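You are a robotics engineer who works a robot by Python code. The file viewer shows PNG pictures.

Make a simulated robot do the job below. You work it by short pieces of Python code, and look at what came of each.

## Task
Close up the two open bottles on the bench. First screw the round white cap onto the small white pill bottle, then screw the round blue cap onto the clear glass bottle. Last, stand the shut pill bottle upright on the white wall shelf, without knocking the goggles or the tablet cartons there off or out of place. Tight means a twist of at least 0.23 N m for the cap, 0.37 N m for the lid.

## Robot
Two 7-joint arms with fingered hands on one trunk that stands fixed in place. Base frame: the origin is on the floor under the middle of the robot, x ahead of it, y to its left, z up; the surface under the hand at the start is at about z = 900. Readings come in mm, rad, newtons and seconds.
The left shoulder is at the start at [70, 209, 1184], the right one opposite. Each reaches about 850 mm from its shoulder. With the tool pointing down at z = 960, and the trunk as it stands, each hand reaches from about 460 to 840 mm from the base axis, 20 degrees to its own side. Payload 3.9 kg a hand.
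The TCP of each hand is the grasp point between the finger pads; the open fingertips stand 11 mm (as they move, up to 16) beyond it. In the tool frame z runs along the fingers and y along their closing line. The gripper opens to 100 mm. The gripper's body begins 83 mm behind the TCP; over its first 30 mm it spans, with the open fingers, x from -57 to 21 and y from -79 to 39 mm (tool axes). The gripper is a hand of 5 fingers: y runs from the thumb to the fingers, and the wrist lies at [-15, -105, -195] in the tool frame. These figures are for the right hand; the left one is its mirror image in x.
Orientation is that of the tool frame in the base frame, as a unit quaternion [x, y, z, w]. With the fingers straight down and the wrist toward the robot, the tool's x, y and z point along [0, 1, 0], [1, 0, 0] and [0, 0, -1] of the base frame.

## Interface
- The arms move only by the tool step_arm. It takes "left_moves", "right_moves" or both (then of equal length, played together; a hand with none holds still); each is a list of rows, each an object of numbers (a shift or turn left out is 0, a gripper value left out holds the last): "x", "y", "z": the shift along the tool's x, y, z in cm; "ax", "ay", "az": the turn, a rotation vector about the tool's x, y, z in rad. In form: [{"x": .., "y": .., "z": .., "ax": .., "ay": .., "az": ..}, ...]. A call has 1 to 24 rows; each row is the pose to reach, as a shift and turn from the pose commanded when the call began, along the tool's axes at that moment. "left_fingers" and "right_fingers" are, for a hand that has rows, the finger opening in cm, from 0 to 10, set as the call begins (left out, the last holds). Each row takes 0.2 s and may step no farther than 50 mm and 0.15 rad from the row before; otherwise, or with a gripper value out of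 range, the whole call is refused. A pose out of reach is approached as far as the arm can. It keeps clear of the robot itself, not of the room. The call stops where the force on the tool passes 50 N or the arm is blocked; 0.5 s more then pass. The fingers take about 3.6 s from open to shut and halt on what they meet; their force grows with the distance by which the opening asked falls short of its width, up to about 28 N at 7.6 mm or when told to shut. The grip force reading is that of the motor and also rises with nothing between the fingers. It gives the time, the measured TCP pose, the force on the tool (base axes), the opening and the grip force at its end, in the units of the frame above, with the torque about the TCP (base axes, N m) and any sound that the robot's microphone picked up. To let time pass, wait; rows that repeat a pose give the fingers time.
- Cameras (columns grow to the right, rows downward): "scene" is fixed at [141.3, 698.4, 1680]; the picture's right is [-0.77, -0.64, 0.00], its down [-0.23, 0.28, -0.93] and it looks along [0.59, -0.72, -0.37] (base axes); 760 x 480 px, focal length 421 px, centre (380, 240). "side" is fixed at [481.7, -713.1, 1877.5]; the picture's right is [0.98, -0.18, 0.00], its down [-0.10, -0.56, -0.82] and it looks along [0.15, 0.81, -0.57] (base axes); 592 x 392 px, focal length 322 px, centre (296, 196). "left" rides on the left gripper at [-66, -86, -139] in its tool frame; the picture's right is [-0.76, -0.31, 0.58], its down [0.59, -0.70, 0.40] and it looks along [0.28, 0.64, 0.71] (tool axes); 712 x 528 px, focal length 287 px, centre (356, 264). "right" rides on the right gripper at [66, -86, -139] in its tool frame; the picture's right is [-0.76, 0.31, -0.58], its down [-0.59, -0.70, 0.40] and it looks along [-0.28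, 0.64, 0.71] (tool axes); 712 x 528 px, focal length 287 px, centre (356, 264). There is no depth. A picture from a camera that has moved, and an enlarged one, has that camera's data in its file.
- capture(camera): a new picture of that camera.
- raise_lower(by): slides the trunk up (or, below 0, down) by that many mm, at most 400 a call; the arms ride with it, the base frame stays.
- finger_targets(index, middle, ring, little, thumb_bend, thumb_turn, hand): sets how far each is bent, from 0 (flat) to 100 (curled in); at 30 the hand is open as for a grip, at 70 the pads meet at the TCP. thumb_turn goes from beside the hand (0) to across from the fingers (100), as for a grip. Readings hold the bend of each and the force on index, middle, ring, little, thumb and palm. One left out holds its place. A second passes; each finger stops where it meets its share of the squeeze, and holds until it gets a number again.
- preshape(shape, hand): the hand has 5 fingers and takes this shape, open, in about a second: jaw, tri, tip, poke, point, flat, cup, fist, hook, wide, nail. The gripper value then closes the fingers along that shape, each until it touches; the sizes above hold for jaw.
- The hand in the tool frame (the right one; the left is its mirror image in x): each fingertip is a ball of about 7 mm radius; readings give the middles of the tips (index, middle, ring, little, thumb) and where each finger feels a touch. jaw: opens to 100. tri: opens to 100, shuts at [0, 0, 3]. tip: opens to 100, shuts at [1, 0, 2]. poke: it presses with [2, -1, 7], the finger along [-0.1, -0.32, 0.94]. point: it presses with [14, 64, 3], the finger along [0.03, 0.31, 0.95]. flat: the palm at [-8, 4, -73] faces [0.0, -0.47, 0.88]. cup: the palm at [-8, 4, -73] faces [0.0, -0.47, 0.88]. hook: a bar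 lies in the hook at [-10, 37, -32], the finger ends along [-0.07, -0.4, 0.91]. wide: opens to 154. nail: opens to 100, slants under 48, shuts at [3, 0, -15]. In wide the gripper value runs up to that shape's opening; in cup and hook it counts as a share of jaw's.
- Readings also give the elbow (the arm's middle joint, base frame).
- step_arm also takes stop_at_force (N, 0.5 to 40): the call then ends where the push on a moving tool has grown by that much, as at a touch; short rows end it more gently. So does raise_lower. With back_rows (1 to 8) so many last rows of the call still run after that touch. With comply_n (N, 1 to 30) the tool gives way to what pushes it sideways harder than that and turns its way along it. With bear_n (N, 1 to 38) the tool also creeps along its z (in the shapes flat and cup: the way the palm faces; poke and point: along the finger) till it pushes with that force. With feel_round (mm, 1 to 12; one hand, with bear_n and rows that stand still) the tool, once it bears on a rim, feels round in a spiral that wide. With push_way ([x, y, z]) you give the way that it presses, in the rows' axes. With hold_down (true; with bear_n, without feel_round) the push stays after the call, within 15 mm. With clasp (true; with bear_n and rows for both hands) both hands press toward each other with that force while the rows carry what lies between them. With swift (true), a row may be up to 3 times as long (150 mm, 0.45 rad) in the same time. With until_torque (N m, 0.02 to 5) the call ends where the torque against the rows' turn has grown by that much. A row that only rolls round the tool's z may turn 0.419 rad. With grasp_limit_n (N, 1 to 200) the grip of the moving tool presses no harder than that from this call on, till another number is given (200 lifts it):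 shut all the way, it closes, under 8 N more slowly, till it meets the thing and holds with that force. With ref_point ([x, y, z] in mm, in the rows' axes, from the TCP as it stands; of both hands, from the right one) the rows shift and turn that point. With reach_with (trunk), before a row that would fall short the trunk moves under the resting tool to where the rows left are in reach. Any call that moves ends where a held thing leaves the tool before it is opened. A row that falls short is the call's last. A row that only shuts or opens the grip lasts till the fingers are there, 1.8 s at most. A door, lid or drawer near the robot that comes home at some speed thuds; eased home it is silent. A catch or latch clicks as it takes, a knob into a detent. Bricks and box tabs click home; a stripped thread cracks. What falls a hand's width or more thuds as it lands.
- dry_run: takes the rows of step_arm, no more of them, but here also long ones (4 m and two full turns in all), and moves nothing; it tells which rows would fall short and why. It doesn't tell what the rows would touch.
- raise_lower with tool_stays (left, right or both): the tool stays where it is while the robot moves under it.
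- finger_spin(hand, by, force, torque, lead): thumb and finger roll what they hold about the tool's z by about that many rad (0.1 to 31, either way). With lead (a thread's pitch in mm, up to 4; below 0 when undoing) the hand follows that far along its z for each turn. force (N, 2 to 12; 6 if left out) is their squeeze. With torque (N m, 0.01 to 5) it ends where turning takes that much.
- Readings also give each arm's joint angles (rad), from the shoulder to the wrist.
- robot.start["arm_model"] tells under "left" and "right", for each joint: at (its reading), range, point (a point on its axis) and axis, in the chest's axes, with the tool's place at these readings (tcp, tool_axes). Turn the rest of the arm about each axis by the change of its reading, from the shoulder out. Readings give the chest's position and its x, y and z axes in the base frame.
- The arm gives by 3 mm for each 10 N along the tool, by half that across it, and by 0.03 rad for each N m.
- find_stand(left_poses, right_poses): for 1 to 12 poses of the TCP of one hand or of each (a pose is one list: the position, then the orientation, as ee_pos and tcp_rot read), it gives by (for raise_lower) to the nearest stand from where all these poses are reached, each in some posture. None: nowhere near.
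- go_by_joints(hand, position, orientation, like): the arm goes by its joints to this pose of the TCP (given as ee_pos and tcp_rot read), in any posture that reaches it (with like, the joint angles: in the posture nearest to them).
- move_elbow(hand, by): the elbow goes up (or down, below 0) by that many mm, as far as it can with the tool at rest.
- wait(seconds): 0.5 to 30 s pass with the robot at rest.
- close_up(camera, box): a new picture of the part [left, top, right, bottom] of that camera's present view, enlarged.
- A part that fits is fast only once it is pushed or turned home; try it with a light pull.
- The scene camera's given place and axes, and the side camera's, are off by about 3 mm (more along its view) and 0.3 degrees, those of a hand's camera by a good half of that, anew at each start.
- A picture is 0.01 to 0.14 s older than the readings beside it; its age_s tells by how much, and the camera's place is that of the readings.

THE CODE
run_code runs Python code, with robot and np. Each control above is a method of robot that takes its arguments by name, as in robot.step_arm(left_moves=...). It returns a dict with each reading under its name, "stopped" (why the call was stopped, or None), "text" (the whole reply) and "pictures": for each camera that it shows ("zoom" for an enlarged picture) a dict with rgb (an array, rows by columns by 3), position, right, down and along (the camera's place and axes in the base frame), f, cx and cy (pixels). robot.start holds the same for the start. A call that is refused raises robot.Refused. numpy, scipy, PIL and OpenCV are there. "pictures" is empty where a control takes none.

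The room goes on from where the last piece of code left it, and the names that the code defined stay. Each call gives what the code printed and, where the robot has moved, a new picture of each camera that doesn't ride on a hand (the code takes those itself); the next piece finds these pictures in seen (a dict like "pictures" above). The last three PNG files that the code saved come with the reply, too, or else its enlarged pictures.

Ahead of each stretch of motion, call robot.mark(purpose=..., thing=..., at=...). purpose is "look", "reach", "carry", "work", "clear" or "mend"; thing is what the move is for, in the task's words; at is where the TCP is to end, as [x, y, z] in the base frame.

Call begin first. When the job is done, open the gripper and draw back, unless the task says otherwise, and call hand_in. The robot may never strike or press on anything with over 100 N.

Request:
begin()

```text
The code runs in /workdir/runs/start0.
t: 0.0
left_ee_pos: [396.9, 169.3, 1562.7]
left_tcp_rot: [0.707, 0.707, 0.0, 0.0]
left_ft_force: [-0.3, -0.7, -0.7]
left_wrist_torque: [0.01, 0.02, 0.02]
left_finger_gap: 99.6
left_grip_force: 0.2
left_shape: jaw
left_bend: [30.0, 30.0, 30.0, 30.0, 30.0, 98.0]
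left_finger forces: [0.1, 0.0, 0.0, 0.1, 0.1, 0.1]
left_fingertips: [[-5.7, 55.1, 0.1], [10.8, 57.3, 3.8], [28.7, 58.4, -0.3], [43.2, 54.4, -20.4], [0.2, -57.4, 3.2]]
left_joint angles: [2.927, 0.234, 1.045, 0.581, 1.155, 2.602, 2.372]
left_elbow: [144.9, 250.6, 1459.9]
right_ee_pos: [403.6, -156.1, 1562.8]
right_tcp_rot: [0.707, 0.707, 0.0, 0.001]
right_ft_force: [0.3, 0.4, -0.3]
right_wrist_torque: [-0.02, 0.01, -0.02]
right_finger_gap: 100.1
right_grip_force: 0.1
right_shape: jaw
right_bend: [30.0, 30.0, 30.0, 30.0, 30.0, 98.0]
right_finger forces: [0.1, 0.1, 0.0, 0.1, 0.0, 0.0]
right_fingertips: [[6.4, 55.4, 0.3], [-11.7, 56.9, 4.2], [-27.0, 56.9, 0.1], [-43.2, 53.4, -21.5], [0.1, -58.2, 2.6]]
right_joint angles: [2.929, 0.178, 0.963, 0.538, 1.267, 2.564, 2.391]
right_elbow: [147.3, -237.6, 1461.6]
trunk travel left (down, up): [-825.0, 15.0]
chest position: [0.2, 1.4, 1183.0]
chest axes: [[1.0, 0.0, 0.0], [0.0, 1.0, 0.0], [0.0, 0.0, 1.0]]
at 0 s; pictures: scene, side
```

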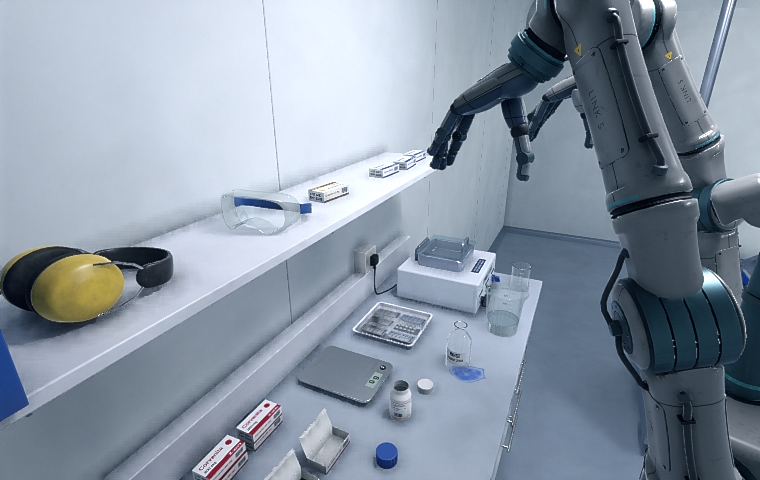

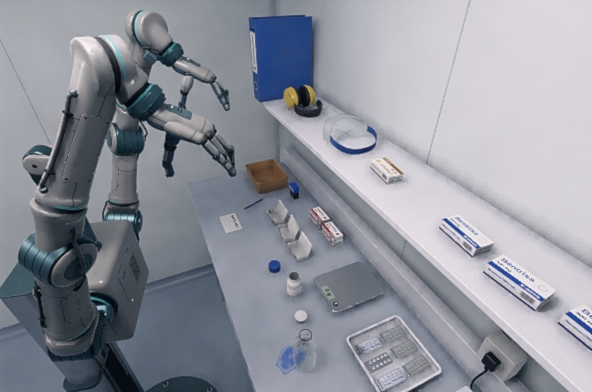

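```python
import json
from PIL import Image
print(robot.start.keys())
print(robot.start['arm_model'])
for k,v in robot.start['pictures'].items():
    print(k,{a:b for a,b in v.items() if a!='rgb'})
a=robot.close_up(camera='scene',box=[350,300,510,480])
b=robot.close_up(camera='side',box=[240,245,350,385])
print(a['text'])
print({k:v for k,v in a['pictures']['zoom'].items() if k!='rgb'}, a['pictures']['zoom']['rgb'].shape)
print({k:v for k,v in b['pictures']['zoom'].items() if k!='rgb'}, b['pictures']['zoom']['rgb'].shape)
```

```text
dict_keys(['stopped', 'text', 't', 'left_ee_pos', 'left_tcp_rot', 'left_ft_force', 'left_wrist_torque', 'left_finger_gap', 'left_grip_force', 'left_shape', 'left_bend', 'left_finger forces', 'left_fingertips', 'left_joint angles', 'left_elbow', 'right_ee_pos', 'right_tcp_rot', 'right_ft_force', 'right_wrist_torque', 'right_finger_gap', 'right_grip_force', 'right_shape', 'right_bend', 'right_finger forces', 'right_fingertips', 'right_joint angles', 'right_elbow', 'trunk travel left (down, up)', 'chest position', 'chest axes', 'pictures', 'arm_model'])
{'left': {'at': [2.92692, 0.2344, 1.04632, 0.58137, 1.15471, 2.60194, 2.3719], 'range': [[-1.15192, 2.96706], [-0.40143, 2.56563], [-2.56563, 2.56563], [0.03491, 2.51327], [-2.86234, 2.86234], [-2.86234, 2.86234], [-3.00197, 3.00197]], 'point': [[70.0, 139.5, 0.0], [70.0, 208.7, 0.0], [87.9, 228.8, 82.1], [145.4, 250.7, 276.5], [185.8, 246.4, 380.7], [292.4, 185.0, 573.9], [325.5, 185.0, 530.0]], 'axis': [[0.0, -1.0, 0.0], [-0.9771, 0.0, 0.2129], [-0.2071, -0.2323, -0.9503], [0.821, 0.4871, -0.298], [-0.4653, 0.2683, -0.8435], [-0.7822, 0.622, 0.0363], [-0.6023, 0.0001, 0.7983]], 'slides': [False, False, False, False, False, False, False], 'tcp': [397.7, 170.0, 379.0], 'tool_axes': [[0.0001, 1.0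, 0.0], [1.0, -0.0002, 0.0006], [0.0006, 0.0, -1.0]]}, 'right': {'at': [2.92796, 0.17872, 0.96377, 0.53704, 1.26711, 2.56441, 2.39197], 'range': [[-1.15192, 2.96706], [-0.40143, 2.56563], [-2.56563, 2.56563], [0.03491, 2.51327], [-2.86234, 2.86234], [-2.86234, 2.86234], [-3.00197, 3.00197]], 'point': [[70.0, -139.5, 0.0], [70.0, -208.7, 0.0], [88.0, -224.1, 83.1], [147.5, -236.0, 277.7], [187.5, -231.2, 382.1], [297.5, -171.4, 573.9], [330.6, -171.4, 530.1]], 'axis': [[0.0, -1.0, 0.0], [0.9773, 0.0, -0.212], [0.2086, -0.1777, 0.9617], [-0.7812, 0.5613, 0.2732], [0.4802, 0.2607, 0.8375], [0.7721, 0.6341, -0.0429], [0.6032, 0.0004, -0.7976]], 'slides': [False, False, False, False, False, False, False], 'tcp': [403.0, -156.4, 379.2], 'tool_axes': [[-0.0004, 1.0, 0.0002], [1.0, 0.0004, 0.0018], [0.0018, 0.0002, -1.0]]}}
scene {'position': array([ 141.3,  698.4, 1680. ]), 'right': array([-0.7722, -0.6353,  0.    ]), 'down': array([-0.2325,  0.2826, -0.9306]), 'along': array([ 0.5912, -0.7187, -0.366 ]), 'f': 420.7, 'cx': 380.0, 'cy': 240.0, 'age_s': 0.093}
right {'position': array([ 318.6,  -90.8, 1701.1]), 'right': array([ 0.3059, -0.757 ,  0.5773]), 'down': array([-0.7028, -0.5886, -0.3996]), 'along': array([ 0.6422, -0.2835, -0.7121]), 'f': 287.3, 'cx': 356.0, 'cy': 264.0, 'age_s': 0.037}
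left {'position': array([ 311.3,  104.6, 1702.6]), 'right': array([-0.3059, -0.7566, -0.5779]), 'down': array([-0.7027,  0.5889, -0.3991]), 'along': array([ 0.6424,  0.2841, -0.7118]), 'f': 287.3, 'cx': 356.0, 'cy': 264.0, 'age_s': 0.045}
side {'position': array([ 481.7, -713.1, 1877.5]), 'right': array([ 0.9835, -0.1809,  0.    ]), 'down': array([-0.1037, -0.5637, -0.8195]), 'along': array([ 0.1482,  0.806 , -0.5731]), 'f': 322.5, 'cx': 296.0, 'cy': 196.0, 'age_s': 0.071}
2.67 times; it has an f, cx and cy of its own
{'position': array([ 141.3,  698.4, 1680. ]), 'right': array([-0.7722, -0.6353,  0.    ]), 'down': array([-0.2325,  0.2826, -0.9306]), 'along': array([ 0.5912, -0.7187, -0.366 ]), 'f': 1121.9, 'cx': 246.7, 'cy': -160.0, 'age_s': 0.093} (480, 760, 3)
{'position': array([ 481.7, -713.1, 1877.5]), 'right': array([ 0.9835, -0.1809,  0.    ]), 'down': array([-0.1037, -0.5637, -0.8195]), 'along': array([ 0.1482,  0.806 , -0.5731]), 'f': 902.9, 'cx': 298.8, 'cy': -137.2, 'age_s': 0.071} (392, 592, 3)
at 0 s; pictures: 002_zoom.png, 003_zoom.png
```

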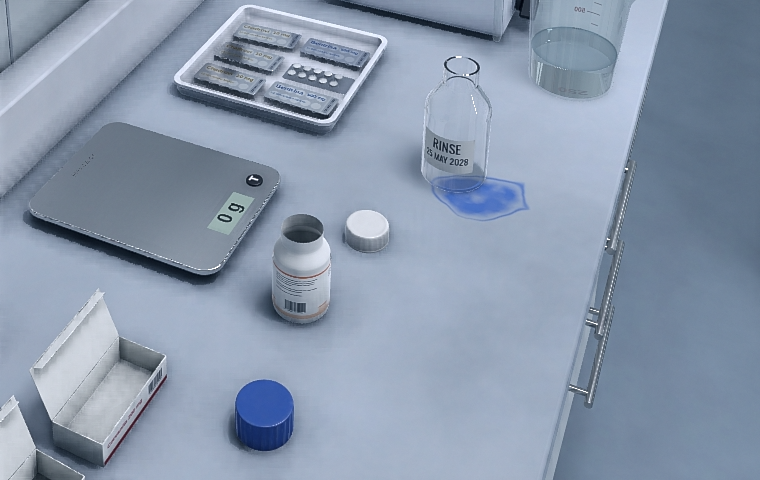

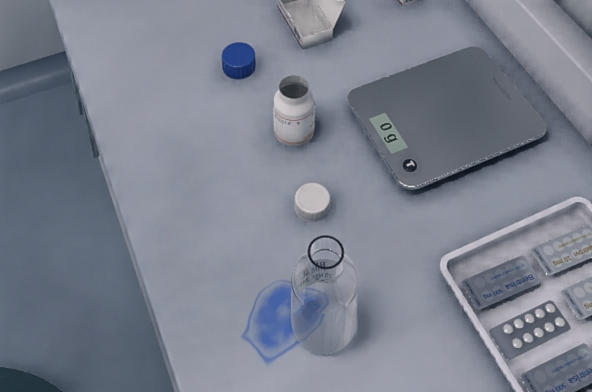

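```python
import os
def save(p,name,scale=1):
    im=Image.fromarray(np.asarray(p['rgb']).astype(np.uint8))
    if scale!=1: im=im.resize((int(im.width*scale),int(im.height*scale)),Image.LANCZOS)
    im.save(name)
def ray(p,u,v):
    d=p['along']+p['right']*(u-p['cx'])/p['f']+p['down']*(v-p['cy'])/p['f']
    return np.array(p['position'],float),d/np.linalg.norm(d)
def onz(p,u,v,z):
    o,d=ray(p,u,v); return o+d*(z-o[2])/d[2]
def tri(*obs):
    A=np.zeros((3,3));b=np.zeros(3);rs=[]
    for p,u,v in obs:
        o,d=ray(p,u,v);M=np.eye(3)-np.outer(d,d);A+=M;b+=M@o;rs.append((o,M))
    x=np.linalg.solve(A,b)
    return x,[round(float(np.linalg.norm(M@(x-o))),1) for o,M in rs]
def proj(p,X):
    r=np.asarray(X,float)-p['position']
    z=r@p['along']
    return np.array([p['cx']+p['f']*(r@p['right'])/z,p['cy']+p['f']*(r@p['down'])/z]).T
def zoom(cam,box,name=None):
    z=robot.close_up(camera=cam,box=[int(x) for x in box])['pictures']['zoom']
    if name: save(z,name)
    return z
Z={}
Z['s1']=zoom('scene',[365,350,491,430],'s1.png')
Z['s2']=zoom('scene',[400,310,526,390],'s2.png')
Z['s3']=zoom('scene',[330,400,456,480],'s3.png')
print(os.getcwd())
```

```text
/workdir/runs/start0
at 0 s; pictures: s1.png, s2.png, s3.png
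```

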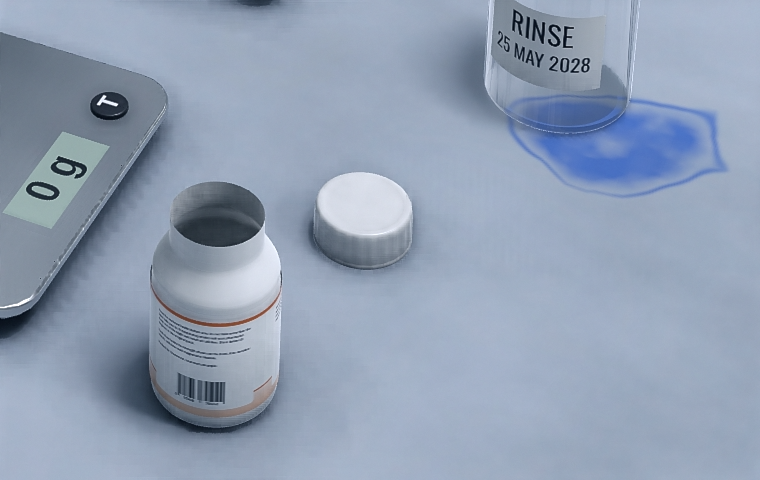

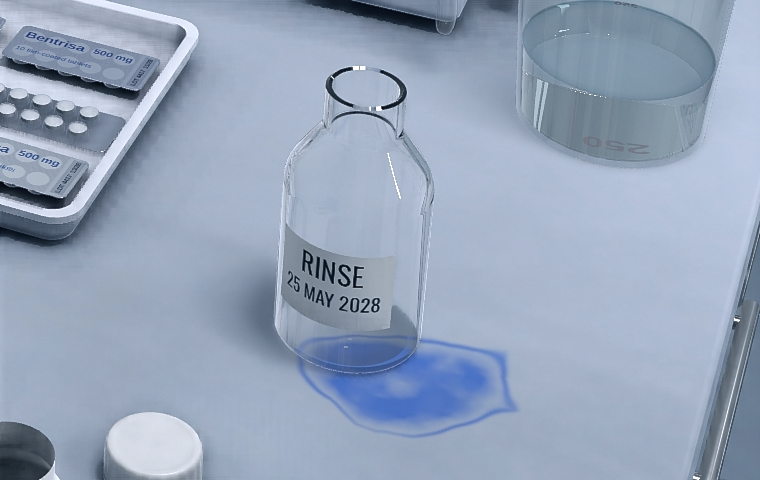

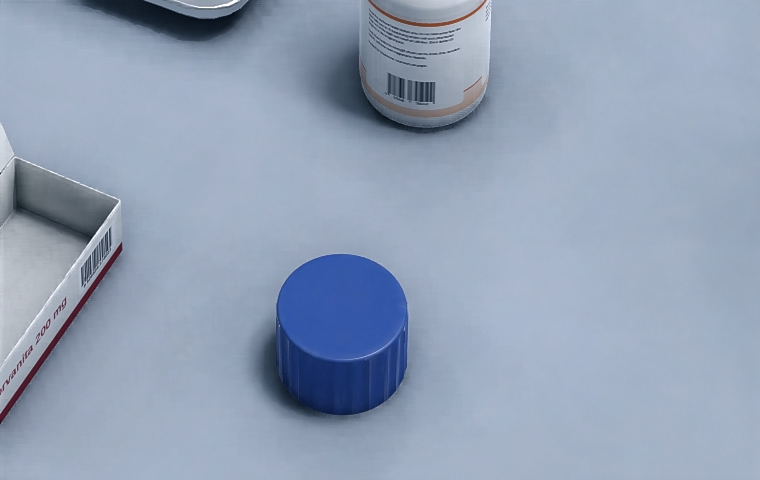

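```python
Z['d1']=zoom('side',[240,245,339,311],'d1.png')
Z['d2']=zoom('side',[255,305,354,378],'d2.png')
save(robot.start['pictures']['right'],'r0.png')
```

```text
at 0 s; pictures: d1.png, d2.png, r0.png
```

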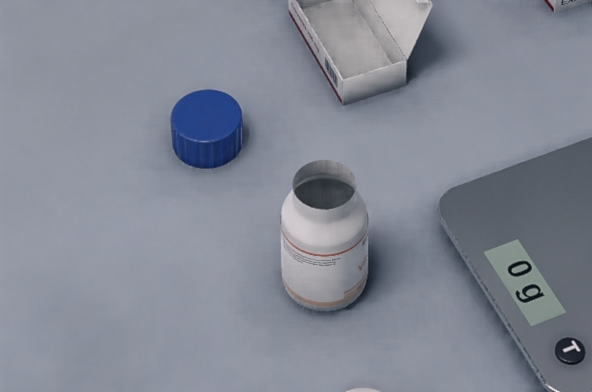

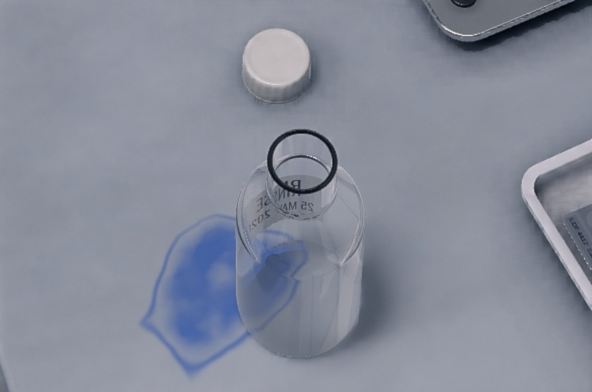

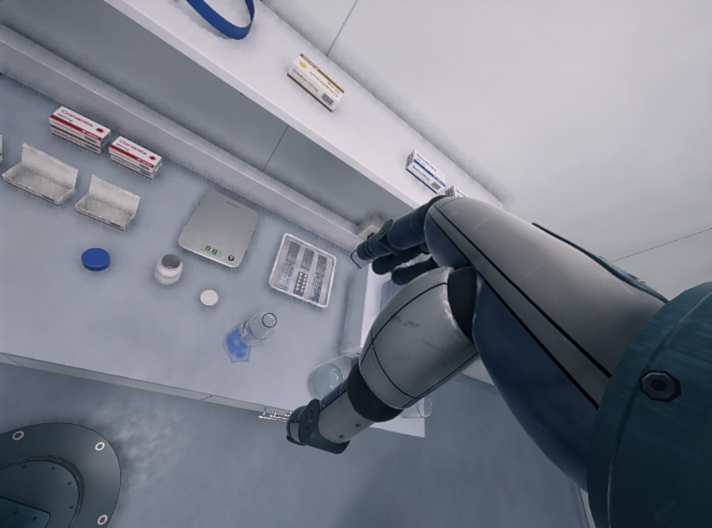

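```python
print('pill mouth',tri((Z['s1'],218,214),(Z['d1'],324.5,184.5)))
print('white top',tri((Z['s1'],364,203.5),(Z['d2'],276.5,57)))
print('blue top',tri((Z['s3'],342.5,307),(Z['d1'],206.5,115)))
print('glass mouth',tri((Z['s2'],366.5,88),(Z['d2'],302,161)))
Z['r1']=zoom('right',[70,220,230,339],'r1.png')
Z['r2']=zoom('right',[180,270,310,366],'r2.png')
save(robot.start['pictures']['left'],'l0.png')
```

```text
pill mouth (array([614.27522629,  46.3952713 , 992.49408803]), [1.1, 1.1])
white top (array([616.63353413, -66.27749028, 922.18487089]), [0.8, 0.8])
blue top (array([557.38426448, 171.1166878 , 931.70182182]), [0.9, 0.9])
glass mouth (array([ 600.97319431, -209.01411198, 1039.53709299]), [0.9, 0.9])
at 0 s; pictures: r1.png, r2.png, l0.png
```

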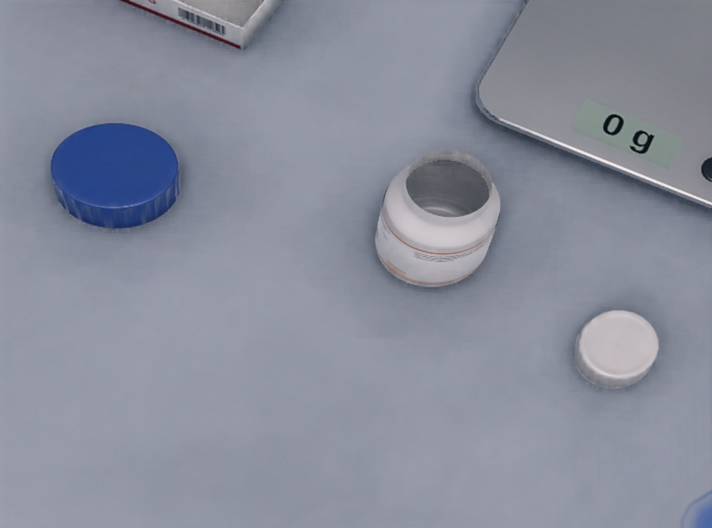

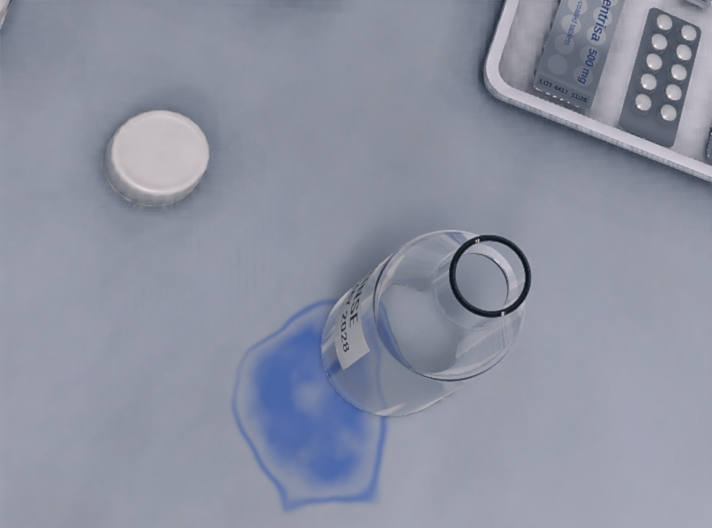

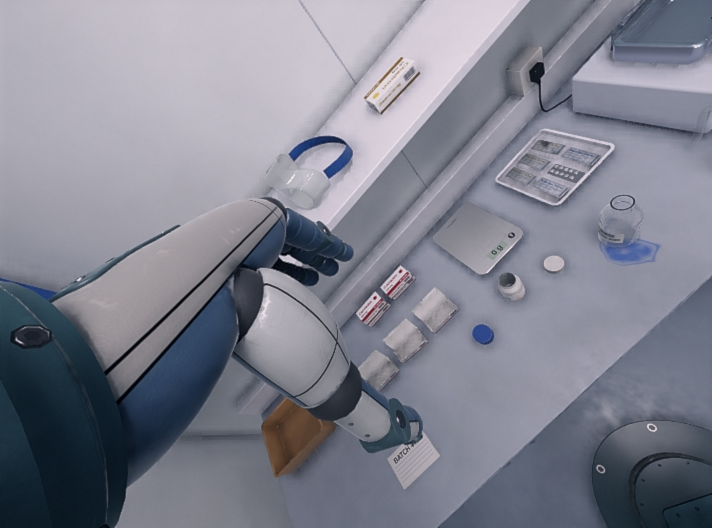

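```python
Z['l1']=zoom('left',[455,245,595,349],'l1.png')
Z['l2']=zoom('left',[535,183,665,279],'l2.png')
```

```text
at 0 s; pictures: l1.png, l2.png
```

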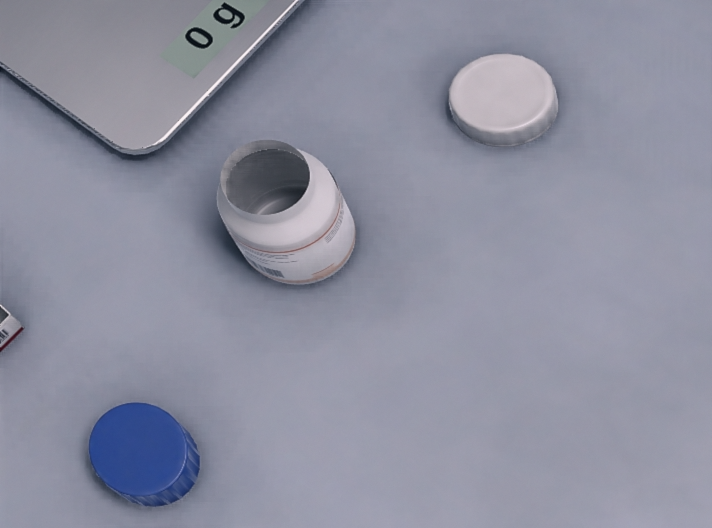

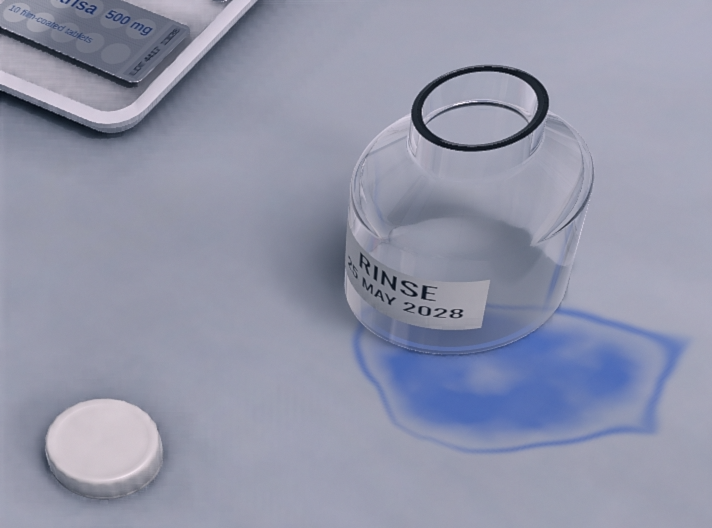

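```python
OBS={
'pill':[('s1',218,214),('d1',324.5,184.5),('r1',449,184),('l1',265.5,177.5)],
'white':[('s1',364,203.5),('d2',276.5,57),('r2',160,152),('l1',502,92)],
'blue':[('s3',342.5,307),('d1',206.5,115),('r1',114.5,165.5),('l1',138,449)],
'glass':[('s2',366.5,88),('d2',302,161),('r2',490,276),('l2',480.5,108)],
}
for k,o in OBS.items():
    print(k,tri(*[(Z[a],u,v) for a,u,v in o]), tri(*[(Z[a],u,v) for a,u,v in o[2:]]))
from PIL import ImageDraw
def circ(c,r,n=72):
    t=np.linspace(0,2*np.pi,n+1)
    return np.c_[c[0]+r*np.cos(t),c[1]+r*np.sin(t),np.full(n+1,c[2])]
def overlay(p,curves,name,scale=1.5,col=(255,0,0)):
    im=Image.fromarray(np.asarray(p['rgb']).astype(np.uint8)); im=im.resize((int(im.width*scale),int(im.height*scale)),Image.LANCZOS)
    d=ImageDraw.Draw(im)
    for c in curves:
        uv=proj(p,c)*scale
        d.line([tuple(x) for x in uv],fill=col,width=1)
    im.save(name)
def width(p,u1,u2,v,X):
    o,d1=ray(p,u1,v);o,d2=ray(p,u2,v)
    return np.linalg.norm(d1-d2)*np.linalg.norm(np.array(X)-o)
print('pill neck',width(Z['s1'],170,266,214,[614,46,992]),width(Z['d1'],293,356,184,[614,46,992]))
print('pill body',width(Z['s1'],150,282,300,[614,46,955]),width(Z['d1'],280,369,230,[614,46,955]))
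print('white',width(Z['s1'],314,413,215,[616,-66,915]),width(Z['d2'],242,311,65,[616,-66,915]))
print('blue',width(Z['s3'],276,409,320,[557,171,925]),width(Z['d1'],170.5,243,122,[557,171,925]))
print('glass neck',width(Z['s2'],325,408,88,[601,-209,1040]),width(Z['d2'],266,338,161,[601,-209,1040]))
print('glass body',width(Z['s2'],279,429,260,[601,-209,950]),width(Z['d2'],236,365,240,[601,-209,965]))
```

```text
pill (array([614.35115981,  47.21470179, 992.19886368]), [1.5, 1.0, 0.8, 1.7]) (array([618.24973118,  48.22267395, 983.0855198 ]), [0.3, 0.3])
white (array([616.86322514, -65.12643932, 921.87869849]), [1.6, 0.8, 0.4, 1.7]) (array([619.99148706, -65.03414585, 914.41882758]), [0.1, 0.1])
blue (array([557.44426713, 171.61101208, 931.45046499]), [1.2, 0.8, 1.1, 1.6]) (array([560.80857117, 174.14140533, 920.8603767 ]), [0.4, 0.4])
glass (array([ 601.38390885, -207.83816932, 1039.03565694]), [1.8, 0.7, 0.5, 1.7]) (array([ 604.59419263, -209.13745352, 1032.44799933]), [0.1, 0.1])
pill neck 37.97892775830558 37.47075802630999
pill body 52.841595592078264 53.881936485377956
white 43.30547719636628 43.537533272709204
blue 47.45493077409387 47.957363898951655
glass neck 37.405579179264976 37.567612714894935
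glass body 69.53750126262558 70.47649866361441
at 0 s; pictures: none, as the robot has not moved
```

```python
def zat(p,u,v,c,r):
    # height at which ray meets near side of the vertical cylinder
    o,d=ray(p,u,v); oc=o[:2]-np.array(c[:2]); a=d[:2]@d[:2]; b=2*oc@d[:2]; cc=oc@oc-r*r
    t=(-b-np.sqrt(b*b-4*a*cc))/(2*a); return (o+t*d)[2]
for nm,k,top,zt,pts in [('white','s1',(364,203.5),922,[(363,268,21.7)]),('white','d2',(276.5,57),922,[(277,102,21.7)]),
   ('blue','s3',(342.5,307),931.5,[(344,414,23.8)]),('blue','d1',(206.5,115),931.5,[(208,168,23.8)]),
   ('pill','s1',(218,214),992.2,[(215,428,24),(217,270,18.8),(216,325,26.6),(215,416,26.6)]),
   ('glass','s2',(366.5,88),1039,[(347,374,33),(361,152,18.8)])]:
    c=onz(Z[k],*top,zt); print(nm,c.round(1),[round(zat(Z[k],u,v,c,r),1) for u,v,r in pts])
c=onz(Z['s2'],366.5,88,1039)
overlay(Z['s2'],[circ([c[0],c[1],z],r) for z,r in [(1039,18.8),(1015,18.8),(990,35),(902,35)]],'o1.png')
Z['sh1']=zoom('scene',[200,120,450,278],'sh1.png')
Z['sh2']=zoom('side',[300,100,592,330],'sh2.png')
```

```text
white [615.9 -66.4 922. ] [np.float64(905.7)]
white [617.4 -65.8 922. ] [np.float64(907.1)]
blue [556.5 170.9 931.5] [np.float64(907.8)]
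blue [558.3 171.8 931.5] [np.float64(906.9)]
pill [613.2  46.2 992.2] [np.float64(906.4), np.float64(981.1), np.float64(961.0), np.float64(915.1)]
glass [ 600.3 -209.6 1039. ] [np.float64(904.3), np.float64(1016.8)]
at 0 s; pictures: o1.png, sh1.png, sh2.png
```

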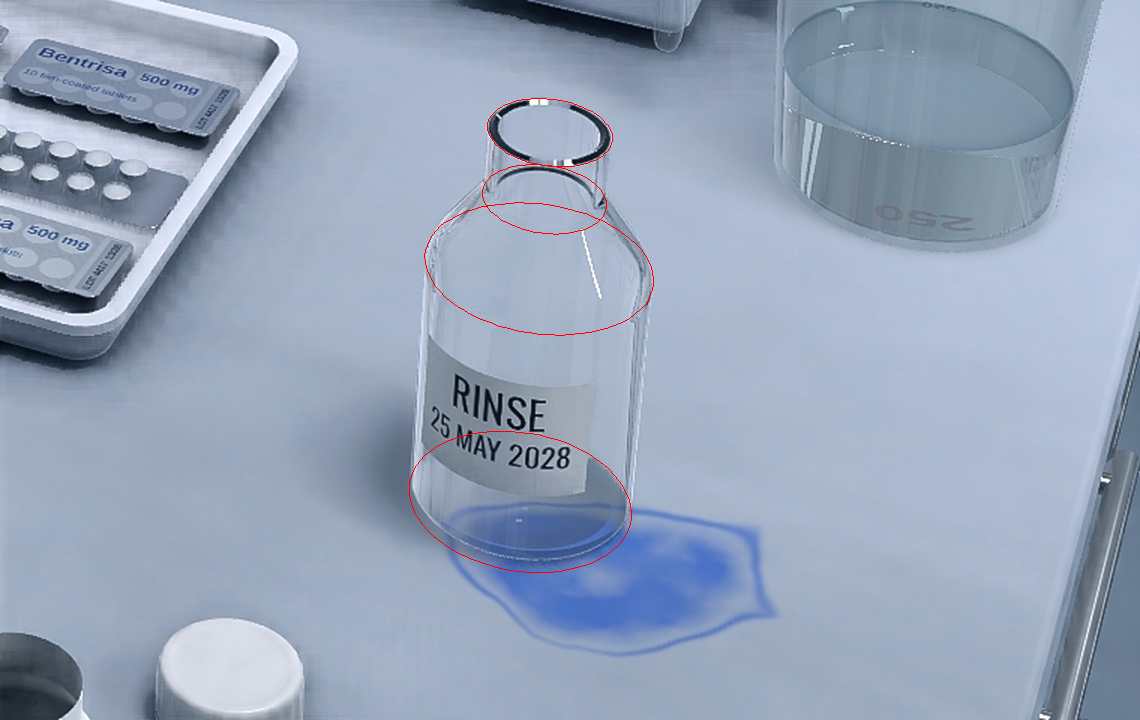

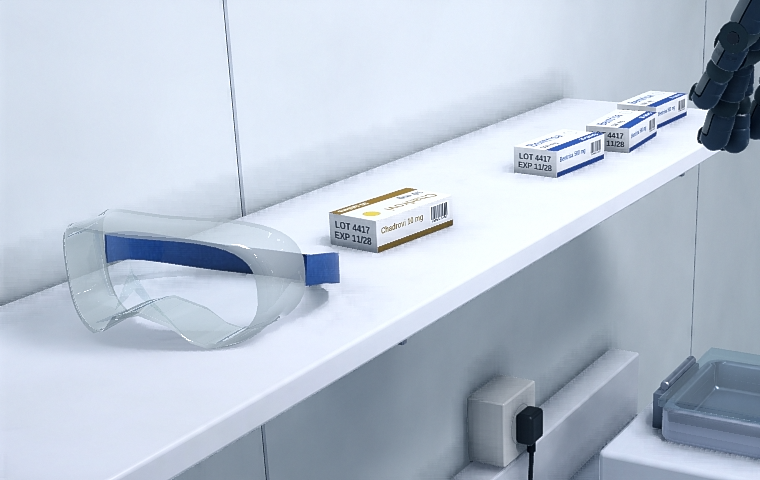

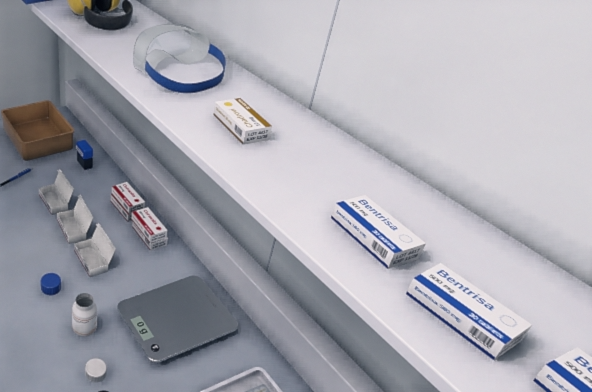

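```python
Z['sh3']=zoom('scene',[290,145,416,225],'sh3.png')
Z['sh4']=zoom('side',[350,145,515,265],'sh4.png')
Z['sh5']=zoom('right',[260,35,480,198],'sh5.png')
```

```text
at 0 s; pictures: sh3.png, sh4.png, sh5.png
```

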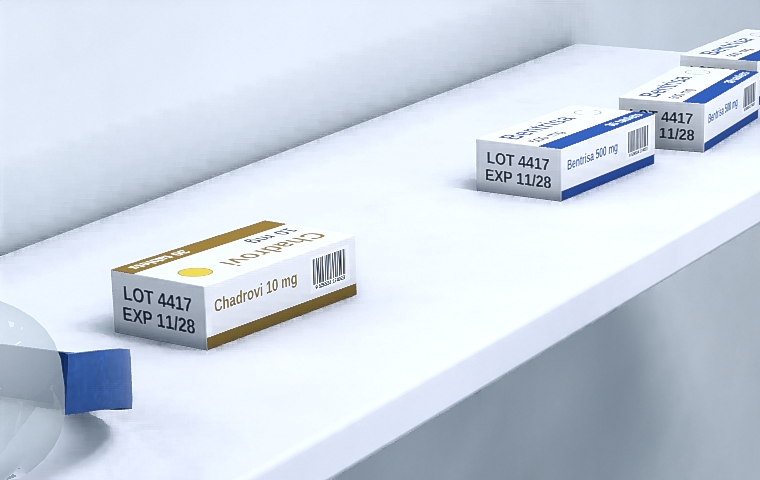

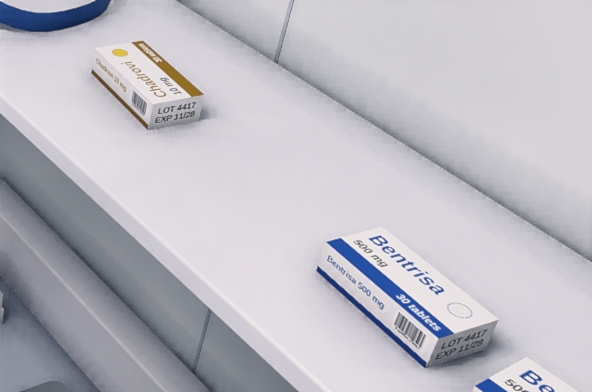

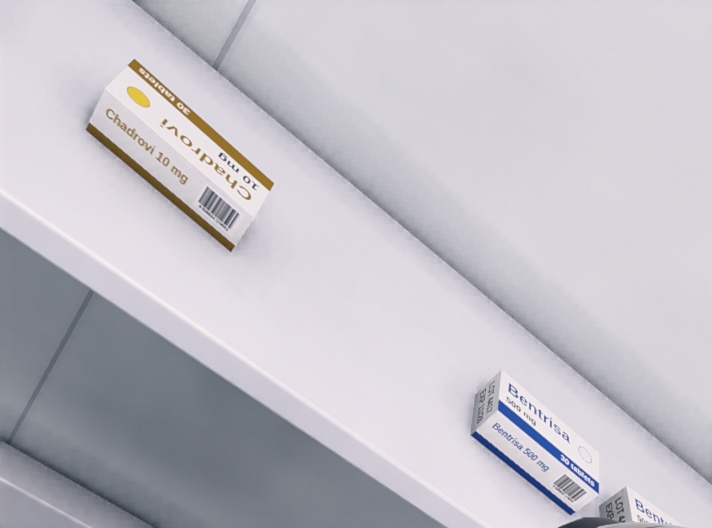

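```python
np.set_printoptions(precision=3,suppress=True,linewidth=160)
print('yellow front +y bottom',tri((Z['sh3'],207,349),(Z['sh4'],91.5,72),(Z['sh5'],86,129)))
print('yellow front -y bottom',tri((Z['sh3'],357,293),(Z['sh4'],147.5,129),(Z['sh5'],232,252)))
print('blue front +y bottom',tri((Z['sh3'],561.5,200.5),(Z['sh4'],316.5,271),(Z['sh5'],471,435)))
print('blue front -y bottom',tri((Z['sh3'],655,163),(Z['sh4'],425,368),(Z['sh5'],570,515)))
zs=1413
for k,pts in {'sh3':[(245,480),(760,194),(0,256),(570,44)],'sh4':[(0,100),(326,392),(180,0),(592,262)],'sh5':[(0,190),(490,528),(134,0),(712,486)]}.items():
    print(k,[onz(Z[k],u,v,zs).round(0) for u,v in pts])
S0=robot.start['pictures']
print('beaker',onz(S0['scene'],503,325,906), onz(S0['right'],325,381,906))
print('beaker2',onz(S0['scene'],518,294,906))
print('bench front',onz(S0['scene'],542,282,906),onz(S0['scene'],492,480,906),onz(S0['side'],189,184,906),onz(S0['side'],254,392,906))
print('scale',[onz(S0['scene'],u,v,920).round(0) for u,v in [(298,378),(330,346),(393,363),(367,403)]])
print('tray',[onz(S0['scene'],u,v,920).round(0) for u,v in [(352,330),(380,302),(433,315),(412,346)]])
print('shaker',[onz(S0['scene'],u,v,906).round(0) for u,v in [(398,298),(475,316)]])
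print('open carton',[onz(S0['scene'],u,v,906).round(0) for u,v in [(326,474),(350,445),(305,465)]])
print('goggles',[onz(S0['scene'],u,v,zs).round(0) for u,v in [(232,230),(275,235),(312,218)]])
```

```text
yellow front +y bottom (array([ 840.9  ,   54.642, 1403.87 ]), [2.6, 3.3, 0.7])
yellow front -y bottom (array([ 852.336,  -41.935, 1403.741]), [2.5, 3.0, 0.6])
blue front +y bottom (array([ 894.539, -228.609, 1402.542]), [2.6, 2.5, 1.1])
blue front -y bottom (array([ 911.118, -324.096, 1402.278]), [3.1, 2.7, 1.7])
sh3 [array([ 695.,  174., 1413.]), array([ 798., -259., 1413.]), array([ 980.,   40., 1413.]), array([1120., -519., 1413.])]
sh4 [array([ 744.,   14., 1413.]), array([ 836., -338., 1413.]), array([ 977.,  165., 1413.]), array([1078., -263., 1413.])]
sh5 [array([ 731.,   47., 1413.]), array([ 807., -257., 1413.]), array([ 974.,   98., 1413.]), array([1108., -457., 1413.])]
beaker [ 586.202 -485.388  906.   ] [ 592.635 -465.406  906.   ]
beaker2 [ 632.464 -721.923  906.   ]
bench front [ 597.76  -878.801  906.   ] [359.624  71.342 906.   ] [169.718 875.002 906.   ] [ 442.784 -271.435  906.   ]
scale [array([895., 130., 920.]), array([932., -26., 920.]), array([736., -83., 920.]), array([690.,  82., 920.])]
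tray [array([ 939., -130.,  920.]), array([ 983., -324.,  920.]), array([ 788., -371.,  920.]), array([ 741., -182.,  920.])]
shaker [array([ 965., -409.,  906.]), array([ 684., -477.,  906.])]
open carton [array([633., 278., 906.]), array([645., 192., 906.]), array([683., 291., 906.])]
goggles [array([ 816.,  309., 1413.]), array([ 733.,  275., 1413.]), array([ 754.,  168., 1413.])]
at 0 s; pictures: none, as the robot has not moved
```

```python
from scipy.spatial.transform import Rotation as Rot, Slerp
from scipy.optimize import least_squares
zs=1403
for k,pts in {'sh3':[(245,480),(760,194),(0,256),(570,44)],'sh4':[(0,100),(326,392),(180,0),(592,262)],'sh5':[(0,190),(490,528),(134,0),(712,486)]}.items():
    print(k,[onz(Z[k],u,v,zs).round(0) for u,v in pts])
AM=robot.start['arm_model']
def fk(h,q,chest=np.array([0,0,1183.5])):
    m=AM[h];R=np.eye(3);t=np.zeros(3);pts=[]
    for i in range(7):
        p=np.array(m['point'][i]);a=np.array(m['axis'][i]);a=a/np.linalg.norm(a)
        pts.append(R@p+t+chest)
        Ri=Rot.from_rotvec(a*(q[i]-m['at'][i])).as_matrix()
        t=t+R@(p-Ri@p);R=R@Ri
    return R@np.array(m['tcp'])+t+chest,R@np.array(m['tool_axes']).T,pts
def ik(h,P,R,q0,w=0.5,chest=np.array([0,0,1183.5])):
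    rg=np.array(AM[h]['range']);q0=np.clip(q0,rg[:,0]+1e-3,rg[:,1]-1e-3)
    def f(q):
        p,r,_=fk(h,q,chest);return np.r_[p-P,200*Rot.from_matrix(r@R.T).as_rotvec(),w*(q-q0)]
    s=least_squares(f,q0,bounds=(rg[:,0],rg[:,1]));return s.x,np.linalg.norm(s.fun[:6])
def Rdown(psi):
    a=np.radians(psi);y=np.array([np.cos(a),np.sin(a),0]);z=np.array([0,0,-1.]);return np.c_[np.cross(y,z),y,z]
def Rside(h,az,pitch):
    a=np.radians(az);p=np.radians(pitch)
    z=np.array([np.cos(a)*np.cos(p),np.sin(a)*np.cos(p),-np.sin(p)])
    y=np.array([-np.sin(a),np.cos(a),0])*(1 if h=='left' else -1)
    return np.c_[np.cross(y,z),y,z]
def pose(r,h): return np.array(r[h+'_ee_pos'],float),Rot.from_quat(r[h+'_tcp_rot']).as_matrix()
def torows(p0,poses):
    P0,R0=p0;rows=[]
    for P,R in poses:
        d=R0.T@(np.asarray(P,float)-P0)/10;a=Rot.from_matrix(R0.T@R).as_rotvec()
        rows.append(dict(x=float(d[0]),y=float(d[1]),z=float(d[2]),ax=float(a[0]),ay=float(a[1]),az=float(a[2])))
    return rows
last=robot.start
pr=pose(last,'right');pl=pose(last,'left')
d=robot.dry_run(right_moves=torows(pr,[([520,-120,1250],Rdown(40)),([617,-65,980],Rdown(90)),([617,-65,918],Rdown(90)),([617,-65,1030],Rdown(90)),([614,47,1030],Rdown(90)),([614,47,995],Rdown(90)),([614,47,995],Rdown(45)),([614,47,995],Rdown(0)),([614,47,995],Rdown(-30)),([614,47,995],Rdown(-60)),([614,47,995],Rdown(-75))]))
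print(d)
Z['h1']=zoom('scene',[410,20,650,200],'h1.png')
Z['h2']=zoom('side',[110,70,270,190],'h2.png')
```

```text
sh3 [array([ 716.,  154., 1403.]), array([ 822., -295., 1403.]), array([1011.,   15., 1403.]), array([1157., -565., 1403.])]
sh4 [array([ 750.,   30., 1403.]), array([ 843., -330., 1403.]), array([ 987.,  184., 1403.]), array([1091., -253., 1403.])]
sh5 [array([ 746.,   51., 1403.]), array([ 824., -263., 1403.]), array([ 997.,  105., 1403.]), array([1135., -469., 1403.])]
{'stopped': None, 'text': 'right hand would fall short: row 9, 10, 11 (row 9: joint 3, 7 at its end (1 is at the shoulder); short by 1.0 mm and 0.524 rad; no clear posture reaches the last pose from here; it does with the tool turned by [0.227, -0.122, 0.0] rad about the base axes; with reach_with the robot looks for a place from which the rows are in reach)\nright fingertips at the last pose, as now bent (base frame): [[634.0, -4.0, 995.0], [618.0, -10.0, 991.0], [601.0, -15.0, 995.0], [586.0, -15.0, 1016.0], [599.0, 104.0, 993.0]]', 'right hand would fall short': 'row 9, 10, 11 (row 9: joint 3, 7 at its end (1 is at the shoulder); short by 1.0 mm and 0.524 rad; no clear posture reaches the last pose from here; it does with the tool turned by [0.227, -0.122, 0.0] rad about the base axes; with reach_with the robot looks for a place from which the rows are in reach)', 'right fingertips at the last pose, as now bent (base frame)': [[634.0, -4.0, 995.0], [618.0, -10.0, 991.0], [601.0, -15.0, 995.0], [586.0, -15.0, 1016.0], [599.0, 104.0, 993.0]], 'pictures': {}}
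at 0 s; pictures: scene, side, h1.png, h2.png
```

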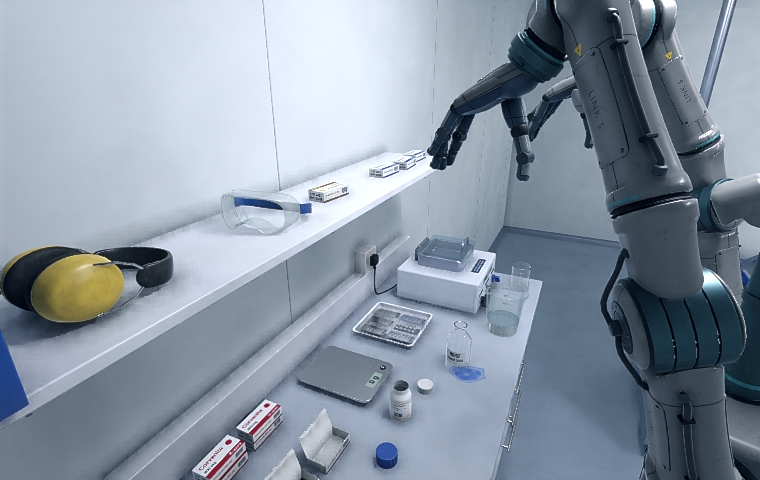

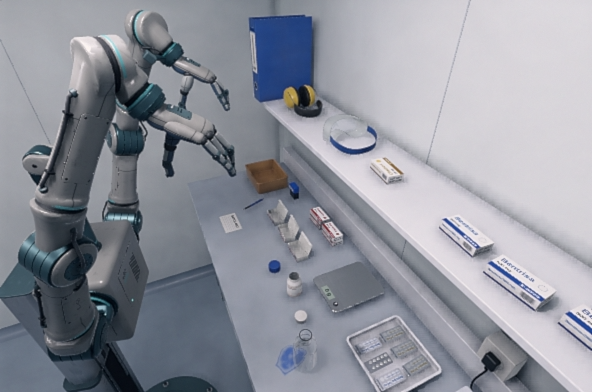

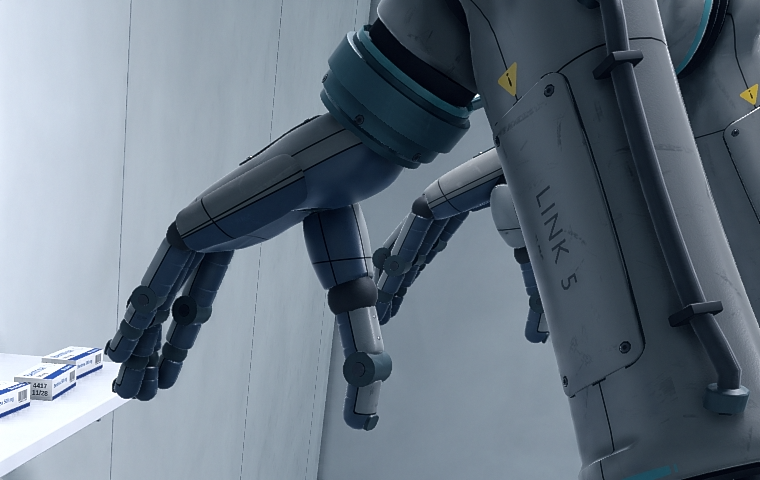

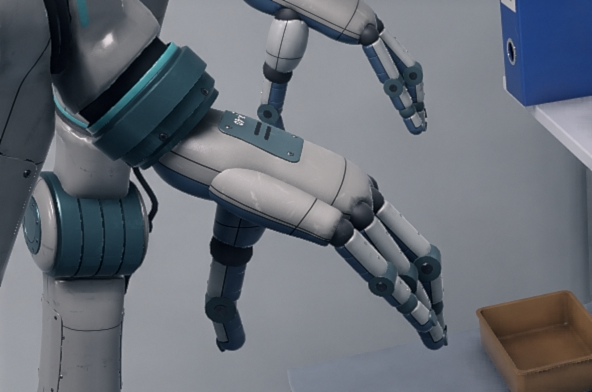

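```python
import time
def rv(a,t):
    K=np.array([[0,-a[2],a[1]],[a[2],0,-a[0]],[-a[1],a[0],0]]);return np.eye(3)+np.sin(t)*K+(1-np.cos(t))*K@K
MM={h:dict(p=np.array(AM[h]['point']),a=np.array(AM[h]['axis'])/np.linalg.norm(AM[h]['axis'],axis=1)[:,None],at=np.array(AM[h]['at']),rg=np.array(AM[h]['range']),tcp=np.array(AM[h]['tcp']),T=np.array(AM[h]['tool_axes']).T) for h in AM}
def fk(h,q,cz=1183.5):
    m=MM[h];R=np.eye(3);t=np.array([0,0,cz]);pts=[];axs=[]
    for i in range(7):
        p=m['p'][i];pts.append(R@p+t);axs.append(R@m['a'][i])
        Ri=rv(m['a'][i],q[i]-m['at'][i]);t=t+R@(p-Ri@p);R=R@Ri
    return R@m['tcp']+t,R@m['T'],np.array(pts),np.array(axs)
def ik(h,P,R,q0,cz=1183.5,it=60):
    q=np.array(q0,float);rg=MM[h]['rg']
    for k in range(it):
        p,r,pts,axs=fk(h,q,cz)
        e=np.r_[np.asarray(P)-p,200*Rot.from_matrix(R@r.T).as_rotvec()]
        if np.linalg.norm(e)<0.1:break
        J=np.vstack([np.cross(axs,p-pts).T,200*axs.T])
        dq=J.T@np.linalg.solve(J@J.T+25*np.eye(6),e)
        bad=((q<=rg[:,0]+1e-6)&(dq<0))|((q>=rg[:,1]-1e-6)&(dq>0))
        if bad.any():
            J[:,bad]=0;dq=J.T@np.linalg.solve(J@J.T+25*np.eye(6),e)
        dq*=min(1,0.5/max(abs(dq).max(),1e-9));q=np.clip(q+dq,rg[:,0],rg[:,1])
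    return q,np.linalg.norm(e)
rng=np.random.default_rng(0)
def allik(h,P,R,n=40,cz=1183.5):
    rg=MM[h]['rg'];out=[]
    for i in range(n):
        q0=rng.uniform(rg[:,0],rg[:,1]);q0[:4]=[rng.uniform(0,2),rng.uniform(0,1),rng.uniform(-2.5,2.5),1.2]
        q,e=ik(h,P,R,q0,cz,40)
        if e<1: out.append(q)
    return out
def summ(h,P,R,cz=1183.5):
    s=allik(h,P,R,cz=cz);t=''
    for sg in (1,-1):
        a=np.array([q for q in s if q[5]*sg>0])
        if len(a): t+=f' | j6 {sg:+d}: j3 {np.sort(a[:,2]).round(1)[[0,len(a)//2,-1]]} n={len(a)}'
    return t
t0=time.time()
for psi in range(120,-91,-30):
    print('R pill',psi,summ('right',[614,47,995],Rdown(psi)))
for psi in range(90,-121,-30):
    print('L glass',psi,summ('left',[601,-208,1035],Rdown(psi)))
print(time.time()-t0)
```

```text
R pill 120 
R pill 90  | j6 +1: j3 [-0.2  0.8  2.2] n=23 | j6 -1: j3 [1.  1.3 2.6] n=9
R pill 60  | j6 +1: j3 [0.  0.9 2. ] n=12 | j6 -1: j3 [0.  0.8 2.1] n=13
R pill 30  | j6 +1: j3 [0.2 0.9 2.3] n=11 | j6 -1: j3 [0.2 0.3 2.6] n=11
R pill 0  | j6 +1: j3 [0.4 0.9 2.3] n=14 | j6 -1: j3 [0.3 0.7 2.1] n=12
R pill -30  | j6 +1: j3 [0.4 0.8 2. ] n=12 | j6 -1: j3 [0.4 0.5 2.6] n=16
R pill -60  | j6 +1: j3 [0.6 0.6 2.6] n=16 | j6 -1: j3 [0.6 1.1 1.4] n=8
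R pill -90 
L glass 90 
L glass 60 
L glass 30 
L glass 0  | j6 +1: j3 [0.9 0.9 2.2] n=9 | j6 -1: j3 [0.9 0.9 2.2] n=11
L glass -30  | j6 +1: j3 [0.8 1.7 2.5] n=14 | j6 -1: j3 [0.6 0.8 2.5] n=13
L glass -60  | j6 +1: j3 [0.6 1.1 2.5] n=11 | j6 -1: j3 [0.5 0.5 2.6] n=10
L glass -90 
L glass -120 
3.9719974994659424
at 0 s; pictures: none, as the robot has not moved
```

```python
def show(h,P,R,cz=1183.5,n=40):
    s=allik(h,P,R,n=n,cz=cz)
    for sg in (1,-1):
        a=sorted([q for q in s if q[5]*sg>0],key=lambda q:q[2]);lastj=-9
        for q in a:
            if q[2]-lastj>0.45: print('   ',q.round(2),'elbow',fk(h,q,cz)[2][3].round(0));lastj=q[2]
for psi in (100,60,20,-20,-60):
    print('R pill',psi);show('right',[614,47,995],Rdown(psi))
def dry(h,poses,p0=None):
    p0=p0 or pose(last,h)
    return robot.dry_run(**{h+'_moves':torows(p0,poses)})['text'].split('\n')[0]
print(dry('right',[([520,-120,1250],Rdown(40)),([617,-65,980],Rdown(100)),([617,-65,918],Rdown(100)),([617,-65,1030],Rdown(100)),([614,47,1030],Rdown(100))]+[([614,47,995],Rdown(p)) for p in range(100,-71,-10)]))
print(dry('right',[([520,-120,1250],Rdown(40)),([601,-208,1080],Rdown(100))]+[([601,-208,1035],Rdown(p)) for p in range(120,-91,-10)]))
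```

```text
R pill 100
    [ 2.03 -0.4  -0.24  0.82 -2.54  1.6   0.84] elbow [ 323. -103. 1276.]
    [ 1.95 -0.02  0.61  0.82  2.86  1.36  1.22] elbow [ 346. -187. 1269.]
    [1.77 0.14 1.13 0.82 2.23 1.41 1.42] elbow [ 356. -221. 1229.]
    [1.46 0.16 1.85 0.82 1.38 1.68 1.5 ] elbow [ 358. -227. 1159.]
    [ 1.2  -0.03  2.56  0.82  0.48  2.06  1.3 ] elbow [ 347. -184. 1103.]
    [ 2.03 -0.4  -0.24  0.82  1.55 -1.6  -1.35] elbow [ 323. -103. 1275.]
    [ 2.   -0.1   0.4   0.82  0.75 -1.39 -1.23] elbow [ 341. -167. 1278.]
    [ 1.83  0.1   0.97  0.82  0.06 -1.38 -0.98] elbow [ 353. -214. 1243.]
    [ 1.63  0.18  1.46  0.82 -0.42 -1.51 -0.77] elbow [ 358. -230. 1198.]
    [ 1.21 -0.02  2.54  0.82 -1.25 -2.05 -0.46] elbow [ 348. -187. 1105.]
R pill 60
    [ 2.35 -0.4   0.01  1.34 -2.25  0.87  1.45] elbow [ 279.  -96. 1349.]
    [2.19 0.11 0.61 1.34 2.84 0.6  2.23] elbow [ 319. -223. 1330.]
    [1.41 0.4  1.83 1.34 1.13 1.27 2.62] elbow [ 344. -295. 1146.]
    [0.96 0.09 2.56 1.34 0.28 1.82 2.22] elbow [ 321. -217. 1039.]
    [ 2.35 -0.4   0.01  1.34  1.34 -0.86 -1.23] elbow [ 279.  -97. 1349.]
    [ 1.32  0.37  1.96  1.34 -1.38 -1.36  0.21] elbow [ 342. -289. 1125.]
    [ 1.01  0.16  2.46  1.34 -1.65 -1.74  0.23] elbow [ 326. -235. 1051.]
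R pill 20
    [ 2.49 -0.4   0.22  1.52 -2.86  0.3   2.89] elbow [ 251.  -90. 1376.]
    [ 2.17  0.17  0.82  1.52  1.49  0.72 -2.33] elbow [ 319. -237. 1328.]
    [ 1.7   0.39  1.42  1.52  0.86  1.23 -2.56] elbow [ 346. -292. 1216.]
    [ 0.95  0.12  2.4   1.52 -0.14  1.88  3.  ] elbow [ 317. -223. 1033.]
    [ 2.49 -0.4   0.22  1.52  0.43 -0.3  -0.1 ] elbow [ 251.  -90. 1376.]
    [ 1.86  0.35  1.23  1.52 -1.52 -1.08  1.26] elbow [ 341. -283. 1254.]
    [ 1.17  0.3   2.09  1.52 -1.89 -1.69  1.17] elbow [ 337. -268. 1087.]
    [ 0.85 -0.01  2.55  1.52 -2.21 -1.95  0.97] elbow [ 302. -190. 1012.]
R pill -20
    [ 2.42 -0.4   0.41  1.38  2.11  0.81 -1.86] elbow [ 263.  -85. 1361.]
    [ 1.85  0.14  1.24  1.38  0.76  1.62 -1.97] elbow [ 351. -223. 1254.]
    [ 1.26  0.12  1.98  1.38 -0.24  2.18 -2.57] elbow [ 349. -216. 1105.]
    [ 2.41 -0.37  0.43  1.38 -0.66 -0.84  1.74] elbow [ 267.  -92. 1361.]
    [ 1.82  0.15  1.28  1.38 -1.44 -1.65  2.14] elbow [ 352. -225. 1247.]
    [ 1.19  0.09  2.07  1.38 -1.92 -2.23  2.07] elbow [ 344. -208. 1089.]
R pill -60
    [ 2.1  -0.4   0.56  0.92  1.68  1.66 -1.66] elbow [ 306.  -82. 1293.]
    [ 1.8  -0.16  1.19  0.92  0.72  2.1  -1.8 ] elbow [ 345. -135. 1237.]
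    [ 1.5  -0.12  1.71  0.92 -0.16  2.51 -2.18] elbow [ 352. -144. 1169.]
    [ 2.1  -0.4   0.56  0.92 -0.46 -1.66  2.49] elbow [ 306.  -82. 1293.]
    [ 1.87 -0.19  1.07  0.92 -0.9  -2.01  2.73] elbow [ 340. -128. 1252.]
    [ 1.32 -0.18  2.03  0.92 -1.54 -2.75  3.  ] elbow [ 343. -131. 1127.]
right hand would fall short: row 17, 18, 19, 20, 21, 22, 23 (row 17: joint 3, 7 at its end (1 is at the shoulder); short by 1.0 mm and 0.157 rad; no clear posture reaches the last pose from here; it does with the tool turned by [0.244, -0.105, 0.0] rad about the base axes; with reach_with the robot looks for a place from which the rows are in reach)
right hand would fall short: row 15, 16, 17, 18, 19, 20, 21, 22, 23, 24 (row 15: joint 3, 7 at its end (1 is at the shoulder); short by 2.0 mm and 0.122 rad; another posture of the arm reaches the last pose; with reach_with the robot looks for a place from which the rows are in reach)
at 0 s; pictures: scene, side
```

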